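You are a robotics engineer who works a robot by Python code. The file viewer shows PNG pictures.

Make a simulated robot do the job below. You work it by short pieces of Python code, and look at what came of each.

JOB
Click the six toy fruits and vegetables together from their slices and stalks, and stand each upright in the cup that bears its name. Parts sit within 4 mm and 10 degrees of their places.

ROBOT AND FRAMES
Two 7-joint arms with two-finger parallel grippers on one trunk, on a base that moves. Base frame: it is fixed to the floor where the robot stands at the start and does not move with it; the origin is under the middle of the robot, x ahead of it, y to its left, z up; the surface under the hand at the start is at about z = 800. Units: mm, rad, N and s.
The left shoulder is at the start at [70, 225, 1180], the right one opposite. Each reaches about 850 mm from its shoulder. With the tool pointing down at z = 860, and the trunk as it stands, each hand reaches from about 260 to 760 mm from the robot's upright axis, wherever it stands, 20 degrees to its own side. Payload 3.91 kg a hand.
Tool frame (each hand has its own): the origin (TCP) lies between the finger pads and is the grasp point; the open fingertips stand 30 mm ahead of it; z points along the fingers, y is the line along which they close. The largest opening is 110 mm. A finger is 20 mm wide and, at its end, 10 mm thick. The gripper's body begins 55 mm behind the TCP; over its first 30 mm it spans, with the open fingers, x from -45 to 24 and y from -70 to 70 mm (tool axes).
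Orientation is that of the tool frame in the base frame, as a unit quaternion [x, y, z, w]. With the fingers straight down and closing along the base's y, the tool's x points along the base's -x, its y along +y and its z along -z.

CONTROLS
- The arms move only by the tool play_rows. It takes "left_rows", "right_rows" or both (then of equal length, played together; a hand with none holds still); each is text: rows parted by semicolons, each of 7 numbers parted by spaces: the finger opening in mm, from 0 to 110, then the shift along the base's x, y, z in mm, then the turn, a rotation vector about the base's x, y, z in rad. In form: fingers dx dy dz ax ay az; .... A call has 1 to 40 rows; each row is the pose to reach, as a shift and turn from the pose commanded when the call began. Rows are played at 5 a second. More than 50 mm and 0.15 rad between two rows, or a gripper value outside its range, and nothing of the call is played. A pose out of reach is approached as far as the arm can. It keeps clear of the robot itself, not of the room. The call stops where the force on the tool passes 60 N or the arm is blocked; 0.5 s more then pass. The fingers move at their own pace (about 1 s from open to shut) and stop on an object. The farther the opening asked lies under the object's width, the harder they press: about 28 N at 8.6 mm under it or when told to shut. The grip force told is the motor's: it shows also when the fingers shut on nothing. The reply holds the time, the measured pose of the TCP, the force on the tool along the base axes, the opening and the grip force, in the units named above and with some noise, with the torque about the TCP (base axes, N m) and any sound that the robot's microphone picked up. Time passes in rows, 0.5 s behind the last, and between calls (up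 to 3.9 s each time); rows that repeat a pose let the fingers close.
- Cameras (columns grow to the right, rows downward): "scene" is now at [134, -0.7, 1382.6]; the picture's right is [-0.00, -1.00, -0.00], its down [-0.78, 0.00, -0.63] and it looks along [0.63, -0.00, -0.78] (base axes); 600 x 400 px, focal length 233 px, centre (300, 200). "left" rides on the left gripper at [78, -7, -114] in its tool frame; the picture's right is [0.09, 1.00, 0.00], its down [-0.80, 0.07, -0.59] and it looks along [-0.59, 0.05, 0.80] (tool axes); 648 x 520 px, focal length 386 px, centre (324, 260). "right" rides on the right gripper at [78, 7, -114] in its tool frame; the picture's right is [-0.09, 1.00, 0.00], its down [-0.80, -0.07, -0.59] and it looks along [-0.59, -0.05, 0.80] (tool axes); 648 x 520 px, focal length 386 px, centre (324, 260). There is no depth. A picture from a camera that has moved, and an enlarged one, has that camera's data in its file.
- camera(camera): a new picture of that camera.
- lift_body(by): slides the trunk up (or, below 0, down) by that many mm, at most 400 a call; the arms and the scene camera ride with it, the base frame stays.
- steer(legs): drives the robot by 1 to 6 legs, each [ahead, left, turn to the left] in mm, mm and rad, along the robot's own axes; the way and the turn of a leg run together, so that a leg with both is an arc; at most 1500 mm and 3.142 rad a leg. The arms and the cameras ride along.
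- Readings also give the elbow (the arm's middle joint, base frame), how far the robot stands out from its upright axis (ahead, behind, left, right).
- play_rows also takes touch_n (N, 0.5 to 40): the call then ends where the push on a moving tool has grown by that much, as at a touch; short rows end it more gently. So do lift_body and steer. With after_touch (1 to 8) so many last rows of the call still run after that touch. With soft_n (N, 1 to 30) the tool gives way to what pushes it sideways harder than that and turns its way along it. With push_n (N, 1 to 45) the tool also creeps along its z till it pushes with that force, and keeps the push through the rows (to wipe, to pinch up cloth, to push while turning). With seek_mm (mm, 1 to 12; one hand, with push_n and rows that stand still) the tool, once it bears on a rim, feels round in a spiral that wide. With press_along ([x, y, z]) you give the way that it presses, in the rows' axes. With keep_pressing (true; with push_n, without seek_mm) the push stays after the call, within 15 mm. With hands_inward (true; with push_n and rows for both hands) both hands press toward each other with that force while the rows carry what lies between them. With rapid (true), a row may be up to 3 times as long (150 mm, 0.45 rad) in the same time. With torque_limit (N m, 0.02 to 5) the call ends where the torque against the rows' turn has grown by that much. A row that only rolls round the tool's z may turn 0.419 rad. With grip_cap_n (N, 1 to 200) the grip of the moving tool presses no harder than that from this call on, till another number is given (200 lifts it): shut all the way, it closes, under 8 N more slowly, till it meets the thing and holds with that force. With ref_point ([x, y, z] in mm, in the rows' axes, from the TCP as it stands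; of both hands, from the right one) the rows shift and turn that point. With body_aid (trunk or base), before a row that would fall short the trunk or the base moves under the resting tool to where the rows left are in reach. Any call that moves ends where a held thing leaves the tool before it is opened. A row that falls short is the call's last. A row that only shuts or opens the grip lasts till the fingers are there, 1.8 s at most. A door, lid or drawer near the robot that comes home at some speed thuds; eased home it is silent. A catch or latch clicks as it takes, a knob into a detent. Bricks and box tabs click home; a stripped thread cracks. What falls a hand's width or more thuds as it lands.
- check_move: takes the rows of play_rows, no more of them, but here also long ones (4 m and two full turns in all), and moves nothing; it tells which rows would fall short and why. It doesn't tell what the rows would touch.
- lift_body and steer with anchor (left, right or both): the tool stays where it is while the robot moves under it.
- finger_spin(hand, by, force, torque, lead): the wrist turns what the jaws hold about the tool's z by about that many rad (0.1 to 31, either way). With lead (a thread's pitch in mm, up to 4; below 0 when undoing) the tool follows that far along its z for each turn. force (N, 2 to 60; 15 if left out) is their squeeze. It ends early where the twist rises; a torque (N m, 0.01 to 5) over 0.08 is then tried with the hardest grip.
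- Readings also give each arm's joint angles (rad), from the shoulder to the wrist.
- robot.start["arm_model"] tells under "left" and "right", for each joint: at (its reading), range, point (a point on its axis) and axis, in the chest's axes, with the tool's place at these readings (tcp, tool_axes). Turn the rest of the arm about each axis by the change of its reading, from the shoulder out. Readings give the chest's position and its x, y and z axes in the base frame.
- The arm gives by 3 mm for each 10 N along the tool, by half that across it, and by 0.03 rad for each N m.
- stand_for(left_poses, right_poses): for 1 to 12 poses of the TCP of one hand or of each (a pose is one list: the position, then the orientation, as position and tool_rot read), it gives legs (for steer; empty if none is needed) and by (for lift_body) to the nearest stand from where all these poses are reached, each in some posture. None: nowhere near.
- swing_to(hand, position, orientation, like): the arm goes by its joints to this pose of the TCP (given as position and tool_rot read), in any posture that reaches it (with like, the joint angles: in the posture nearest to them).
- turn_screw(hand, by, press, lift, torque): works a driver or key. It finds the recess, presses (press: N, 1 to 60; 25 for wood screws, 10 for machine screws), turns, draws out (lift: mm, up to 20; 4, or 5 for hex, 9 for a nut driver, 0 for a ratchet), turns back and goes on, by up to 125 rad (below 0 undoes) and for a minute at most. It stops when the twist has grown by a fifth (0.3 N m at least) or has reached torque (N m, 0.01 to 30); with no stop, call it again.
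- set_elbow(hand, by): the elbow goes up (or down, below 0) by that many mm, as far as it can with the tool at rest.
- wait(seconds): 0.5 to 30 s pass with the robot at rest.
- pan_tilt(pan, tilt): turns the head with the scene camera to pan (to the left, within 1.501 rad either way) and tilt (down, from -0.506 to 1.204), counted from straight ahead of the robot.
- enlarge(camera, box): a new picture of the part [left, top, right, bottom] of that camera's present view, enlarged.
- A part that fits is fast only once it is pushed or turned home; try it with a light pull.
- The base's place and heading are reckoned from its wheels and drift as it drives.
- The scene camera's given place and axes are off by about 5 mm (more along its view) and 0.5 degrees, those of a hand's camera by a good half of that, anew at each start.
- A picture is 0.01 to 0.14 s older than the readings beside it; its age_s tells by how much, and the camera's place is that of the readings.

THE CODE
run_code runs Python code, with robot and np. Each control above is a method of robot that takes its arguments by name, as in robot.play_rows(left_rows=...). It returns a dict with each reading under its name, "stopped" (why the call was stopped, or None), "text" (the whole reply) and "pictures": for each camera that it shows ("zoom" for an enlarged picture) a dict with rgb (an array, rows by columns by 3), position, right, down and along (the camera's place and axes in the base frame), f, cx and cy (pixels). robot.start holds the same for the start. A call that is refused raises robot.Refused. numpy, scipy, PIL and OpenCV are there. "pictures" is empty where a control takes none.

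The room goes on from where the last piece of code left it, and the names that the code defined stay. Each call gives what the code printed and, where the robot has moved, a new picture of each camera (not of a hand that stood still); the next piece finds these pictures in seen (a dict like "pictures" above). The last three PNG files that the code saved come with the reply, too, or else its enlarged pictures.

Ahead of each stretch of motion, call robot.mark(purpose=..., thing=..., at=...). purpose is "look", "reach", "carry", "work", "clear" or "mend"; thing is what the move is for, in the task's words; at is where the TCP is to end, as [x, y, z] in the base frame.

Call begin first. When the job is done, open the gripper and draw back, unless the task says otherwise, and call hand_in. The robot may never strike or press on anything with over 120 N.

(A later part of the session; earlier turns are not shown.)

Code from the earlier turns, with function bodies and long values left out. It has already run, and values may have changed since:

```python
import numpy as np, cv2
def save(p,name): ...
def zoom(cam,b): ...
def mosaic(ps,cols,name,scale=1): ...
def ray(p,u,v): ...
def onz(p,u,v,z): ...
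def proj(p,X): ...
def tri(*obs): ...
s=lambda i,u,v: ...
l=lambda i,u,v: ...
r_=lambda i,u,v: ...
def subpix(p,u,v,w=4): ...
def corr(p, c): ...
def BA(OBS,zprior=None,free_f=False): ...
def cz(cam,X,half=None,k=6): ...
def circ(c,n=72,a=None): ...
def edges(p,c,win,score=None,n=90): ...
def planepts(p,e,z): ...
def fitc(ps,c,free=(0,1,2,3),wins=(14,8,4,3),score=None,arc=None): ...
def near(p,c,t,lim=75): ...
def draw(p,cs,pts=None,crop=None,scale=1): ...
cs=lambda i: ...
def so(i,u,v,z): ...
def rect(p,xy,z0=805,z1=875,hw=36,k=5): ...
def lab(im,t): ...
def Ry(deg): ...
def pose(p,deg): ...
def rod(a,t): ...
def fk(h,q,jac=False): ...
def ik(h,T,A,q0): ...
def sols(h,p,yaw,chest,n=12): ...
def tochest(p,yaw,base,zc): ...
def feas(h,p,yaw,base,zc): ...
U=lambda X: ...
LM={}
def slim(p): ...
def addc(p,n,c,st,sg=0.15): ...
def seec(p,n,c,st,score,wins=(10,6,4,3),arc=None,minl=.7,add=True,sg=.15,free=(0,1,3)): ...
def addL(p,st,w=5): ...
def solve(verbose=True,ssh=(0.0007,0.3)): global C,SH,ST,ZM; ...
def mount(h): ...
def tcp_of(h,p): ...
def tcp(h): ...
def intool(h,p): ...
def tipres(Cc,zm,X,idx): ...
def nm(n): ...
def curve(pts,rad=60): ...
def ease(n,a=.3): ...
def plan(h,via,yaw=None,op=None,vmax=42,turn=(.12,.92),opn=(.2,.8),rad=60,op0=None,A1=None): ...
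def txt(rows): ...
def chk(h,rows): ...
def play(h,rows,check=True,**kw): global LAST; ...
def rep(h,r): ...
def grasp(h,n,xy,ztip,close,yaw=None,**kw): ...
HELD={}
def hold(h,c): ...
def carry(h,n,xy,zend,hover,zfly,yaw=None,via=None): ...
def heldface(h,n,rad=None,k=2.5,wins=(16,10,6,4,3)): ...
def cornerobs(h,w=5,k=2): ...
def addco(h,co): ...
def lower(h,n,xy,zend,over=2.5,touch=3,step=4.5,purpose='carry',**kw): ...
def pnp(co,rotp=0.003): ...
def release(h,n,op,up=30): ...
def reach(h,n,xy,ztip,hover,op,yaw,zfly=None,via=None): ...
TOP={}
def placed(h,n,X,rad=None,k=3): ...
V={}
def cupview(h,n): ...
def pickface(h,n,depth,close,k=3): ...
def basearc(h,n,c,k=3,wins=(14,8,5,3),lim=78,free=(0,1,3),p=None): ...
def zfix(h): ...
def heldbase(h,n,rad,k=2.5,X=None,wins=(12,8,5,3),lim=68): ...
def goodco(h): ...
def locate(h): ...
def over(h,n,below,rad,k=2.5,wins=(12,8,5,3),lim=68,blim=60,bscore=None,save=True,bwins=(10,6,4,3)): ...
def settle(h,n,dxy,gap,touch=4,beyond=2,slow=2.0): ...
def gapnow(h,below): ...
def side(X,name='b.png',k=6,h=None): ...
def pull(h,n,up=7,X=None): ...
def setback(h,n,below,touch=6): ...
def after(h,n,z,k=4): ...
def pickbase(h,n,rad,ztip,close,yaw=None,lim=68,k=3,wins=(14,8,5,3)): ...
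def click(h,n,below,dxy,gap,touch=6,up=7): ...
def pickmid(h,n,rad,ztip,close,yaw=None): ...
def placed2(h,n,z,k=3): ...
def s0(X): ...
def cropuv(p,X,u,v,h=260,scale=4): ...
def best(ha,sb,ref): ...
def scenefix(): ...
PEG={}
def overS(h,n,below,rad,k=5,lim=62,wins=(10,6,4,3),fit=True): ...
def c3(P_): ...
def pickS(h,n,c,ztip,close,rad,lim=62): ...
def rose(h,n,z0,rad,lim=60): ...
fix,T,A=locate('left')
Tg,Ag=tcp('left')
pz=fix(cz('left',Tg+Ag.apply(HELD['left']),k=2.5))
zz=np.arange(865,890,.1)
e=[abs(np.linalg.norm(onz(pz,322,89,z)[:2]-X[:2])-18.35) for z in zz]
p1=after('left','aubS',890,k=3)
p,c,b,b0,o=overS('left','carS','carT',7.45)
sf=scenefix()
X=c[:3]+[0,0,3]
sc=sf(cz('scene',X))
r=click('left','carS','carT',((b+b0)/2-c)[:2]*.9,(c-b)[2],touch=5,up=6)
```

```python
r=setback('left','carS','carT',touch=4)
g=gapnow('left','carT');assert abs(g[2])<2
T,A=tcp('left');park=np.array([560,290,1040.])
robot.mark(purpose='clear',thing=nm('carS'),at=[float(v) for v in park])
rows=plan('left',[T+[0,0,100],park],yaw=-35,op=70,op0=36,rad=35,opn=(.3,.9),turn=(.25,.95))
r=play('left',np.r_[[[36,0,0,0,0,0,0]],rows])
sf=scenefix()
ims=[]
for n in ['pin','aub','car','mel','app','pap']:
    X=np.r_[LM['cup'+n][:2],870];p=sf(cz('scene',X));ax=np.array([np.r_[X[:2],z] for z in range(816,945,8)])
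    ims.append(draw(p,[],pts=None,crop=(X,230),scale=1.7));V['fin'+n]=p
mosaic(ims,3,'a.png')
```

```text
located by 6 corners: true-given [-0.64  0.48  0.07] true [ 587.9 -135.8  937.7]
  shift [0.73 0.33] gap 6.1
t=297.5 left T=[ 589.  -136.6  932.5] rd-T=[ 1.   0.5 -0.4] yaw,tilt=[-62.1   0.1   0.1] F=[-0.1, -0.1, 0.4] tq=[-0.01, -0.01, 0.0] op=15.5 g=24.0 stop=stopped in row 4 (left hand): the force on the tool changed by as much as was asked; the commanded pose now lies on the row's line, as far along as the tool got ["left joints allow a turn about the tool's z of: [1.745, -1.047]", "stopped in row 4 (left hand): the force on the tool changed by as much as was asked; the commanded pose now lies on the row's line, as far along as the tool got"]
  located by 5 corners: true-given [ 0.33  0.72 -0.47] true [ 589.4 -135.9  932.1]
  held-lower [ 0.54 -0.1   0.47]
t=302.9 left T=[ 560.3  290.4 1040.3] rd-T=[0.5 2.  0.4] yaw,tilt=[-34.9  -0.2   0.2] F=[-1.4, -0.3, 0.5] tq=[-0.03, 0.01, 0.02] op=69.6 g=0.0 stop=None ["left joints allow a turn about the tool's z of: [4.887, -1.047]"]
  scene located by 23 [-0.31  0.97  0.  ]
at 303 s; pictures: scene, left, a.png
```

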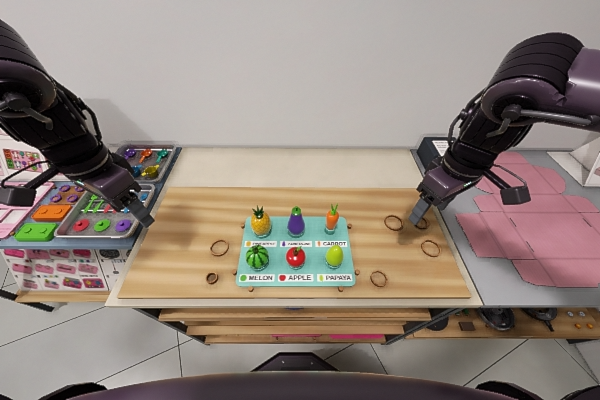

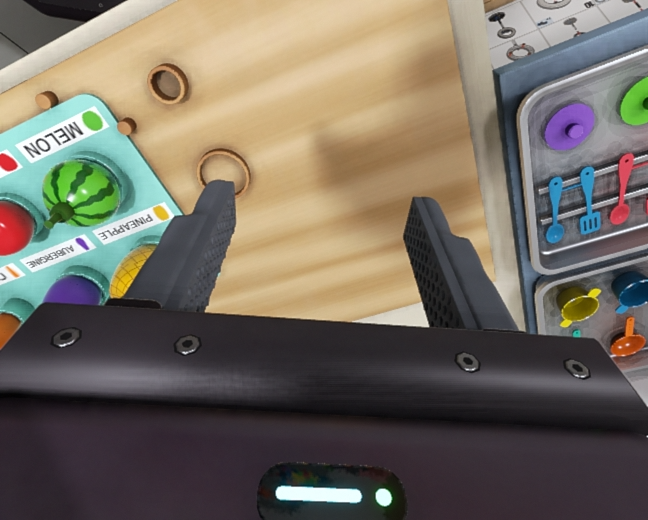

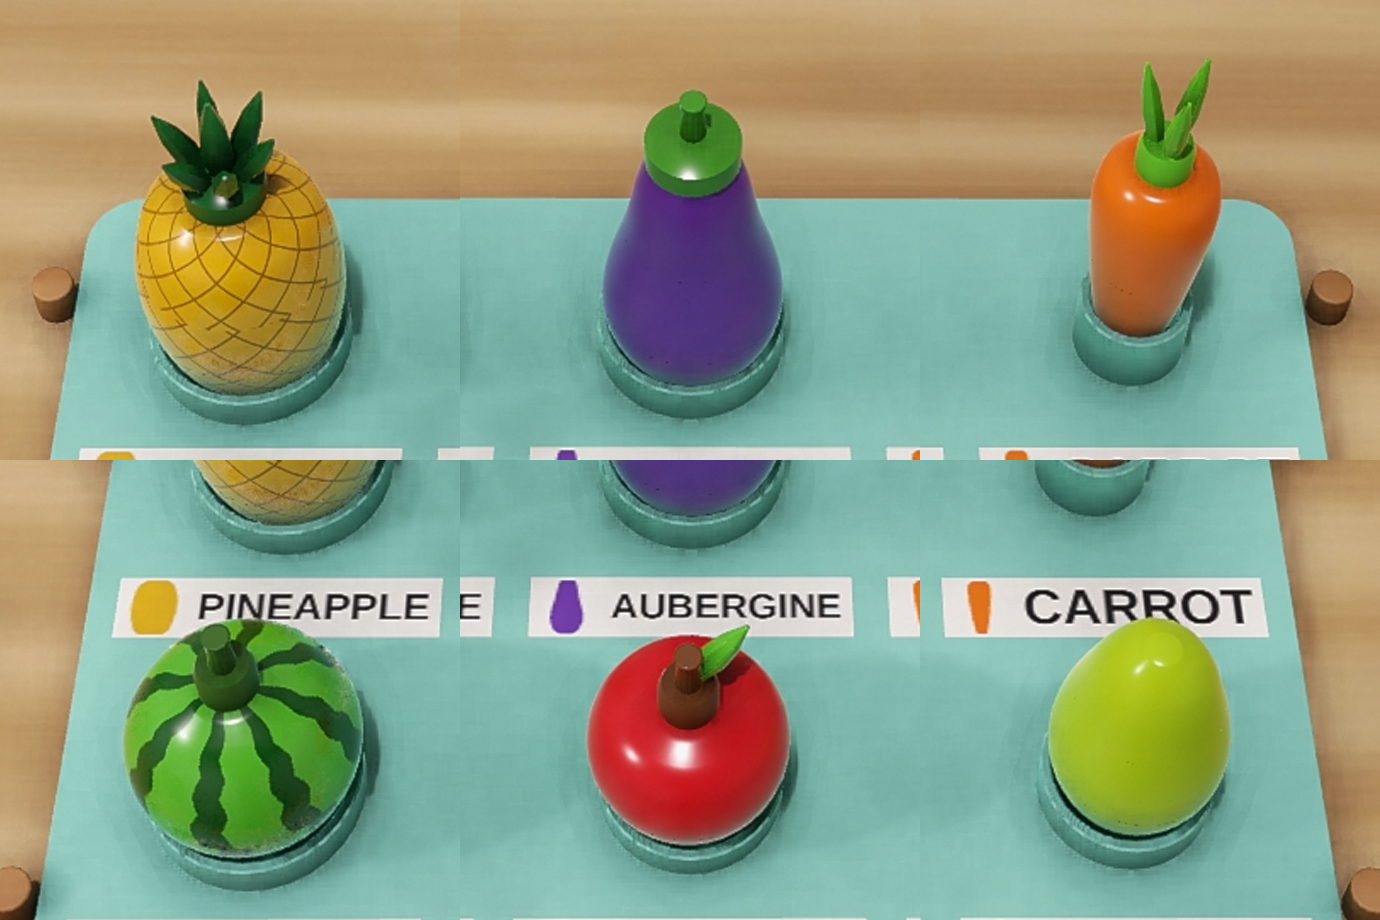

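```python
for n,z,rad in [('pin',887.8,11.05),('aub',903.5,12.35),('car',899.4,7.45),('mel',872.1,7.45),('app',862.2,7.45)]:
    c0=np.r_[LM['cup'+n][:2],z,rad];c,i=fitc([V['fin'+n]],c0,free=(0,1),wins=(4,3),arc=lambda p,c,t:near(p,c,t,75))
    d=(c-c0)[:2];print(n,'stalk base off axis',d.round(1),'lean',np.degrees(np.linalg.norm(d)/(z-816)).round(1),i['n'],i['inl'])
X=np.r_[LM['cuppap'][:2],870];p,u,v=cropuv(V['finpap'],X,1161-920,648-460,230,1.7);print('papaya tip off axis',(onz(p,u,v,891)[:2]-X[:2]).round(1))
mosaic([zoom('scene',[110,170,480,320])],1,'a.png',2.2)
```

```text
pin stalk base off axis [ 0.  -0.8] lean 0.7 [36] 1.0
aub stalk base off axis [-0.5 -0.5] lean 0.5 [36] 1.0
car stalk base off axis [0.6 0.1] lean 0.4 [38] 1.0
mel stalk base off axis [0.8 0.2] lean 0.9 [34] 0.94
app stalk base off axis [0.9 0.3] lean 1.1 [37] 1.0
papaya tip off axis [0.5 0.1]
at 303 s; pictures: a.png
```

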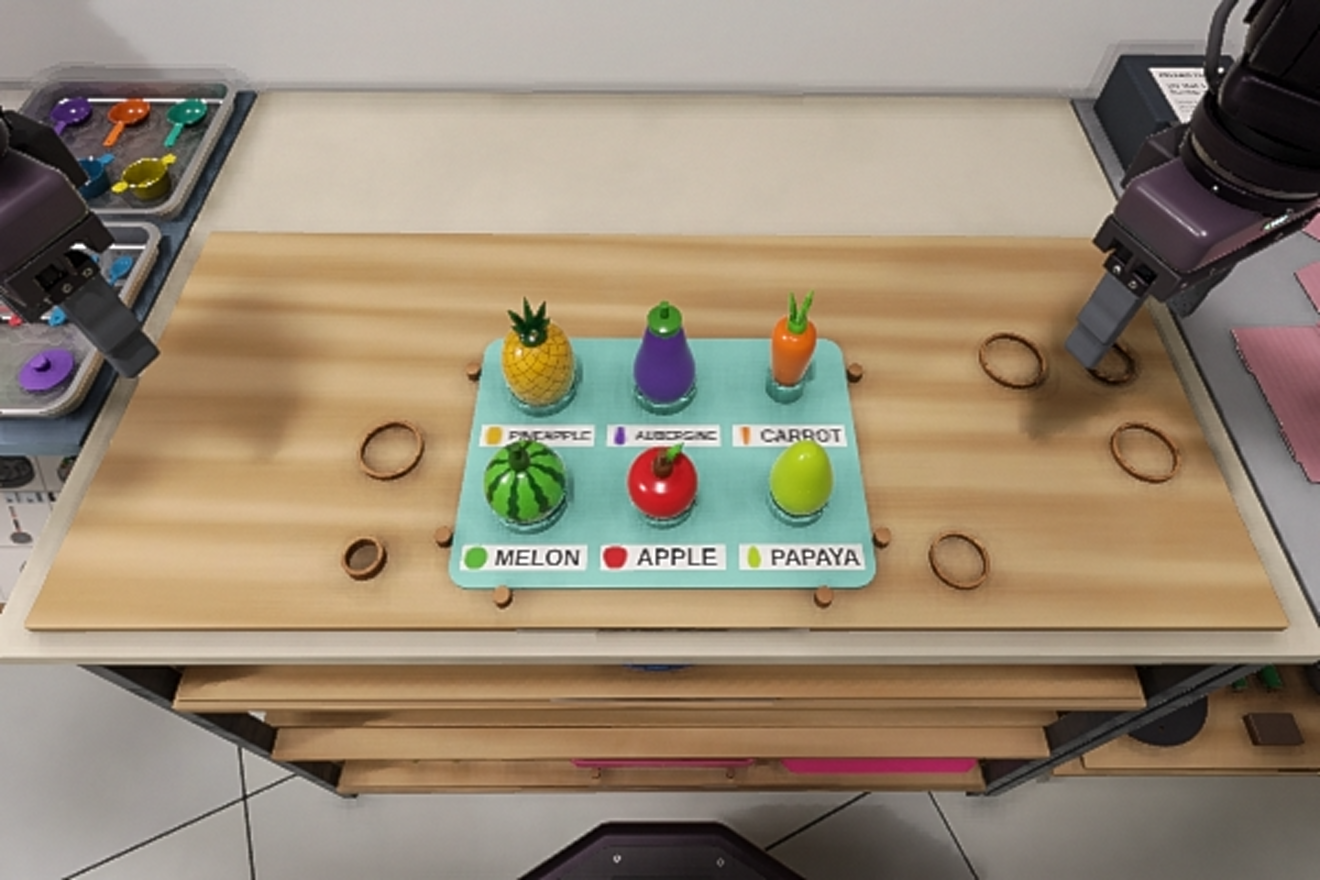

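Request:
hand_in()

```text
Handed in.
```

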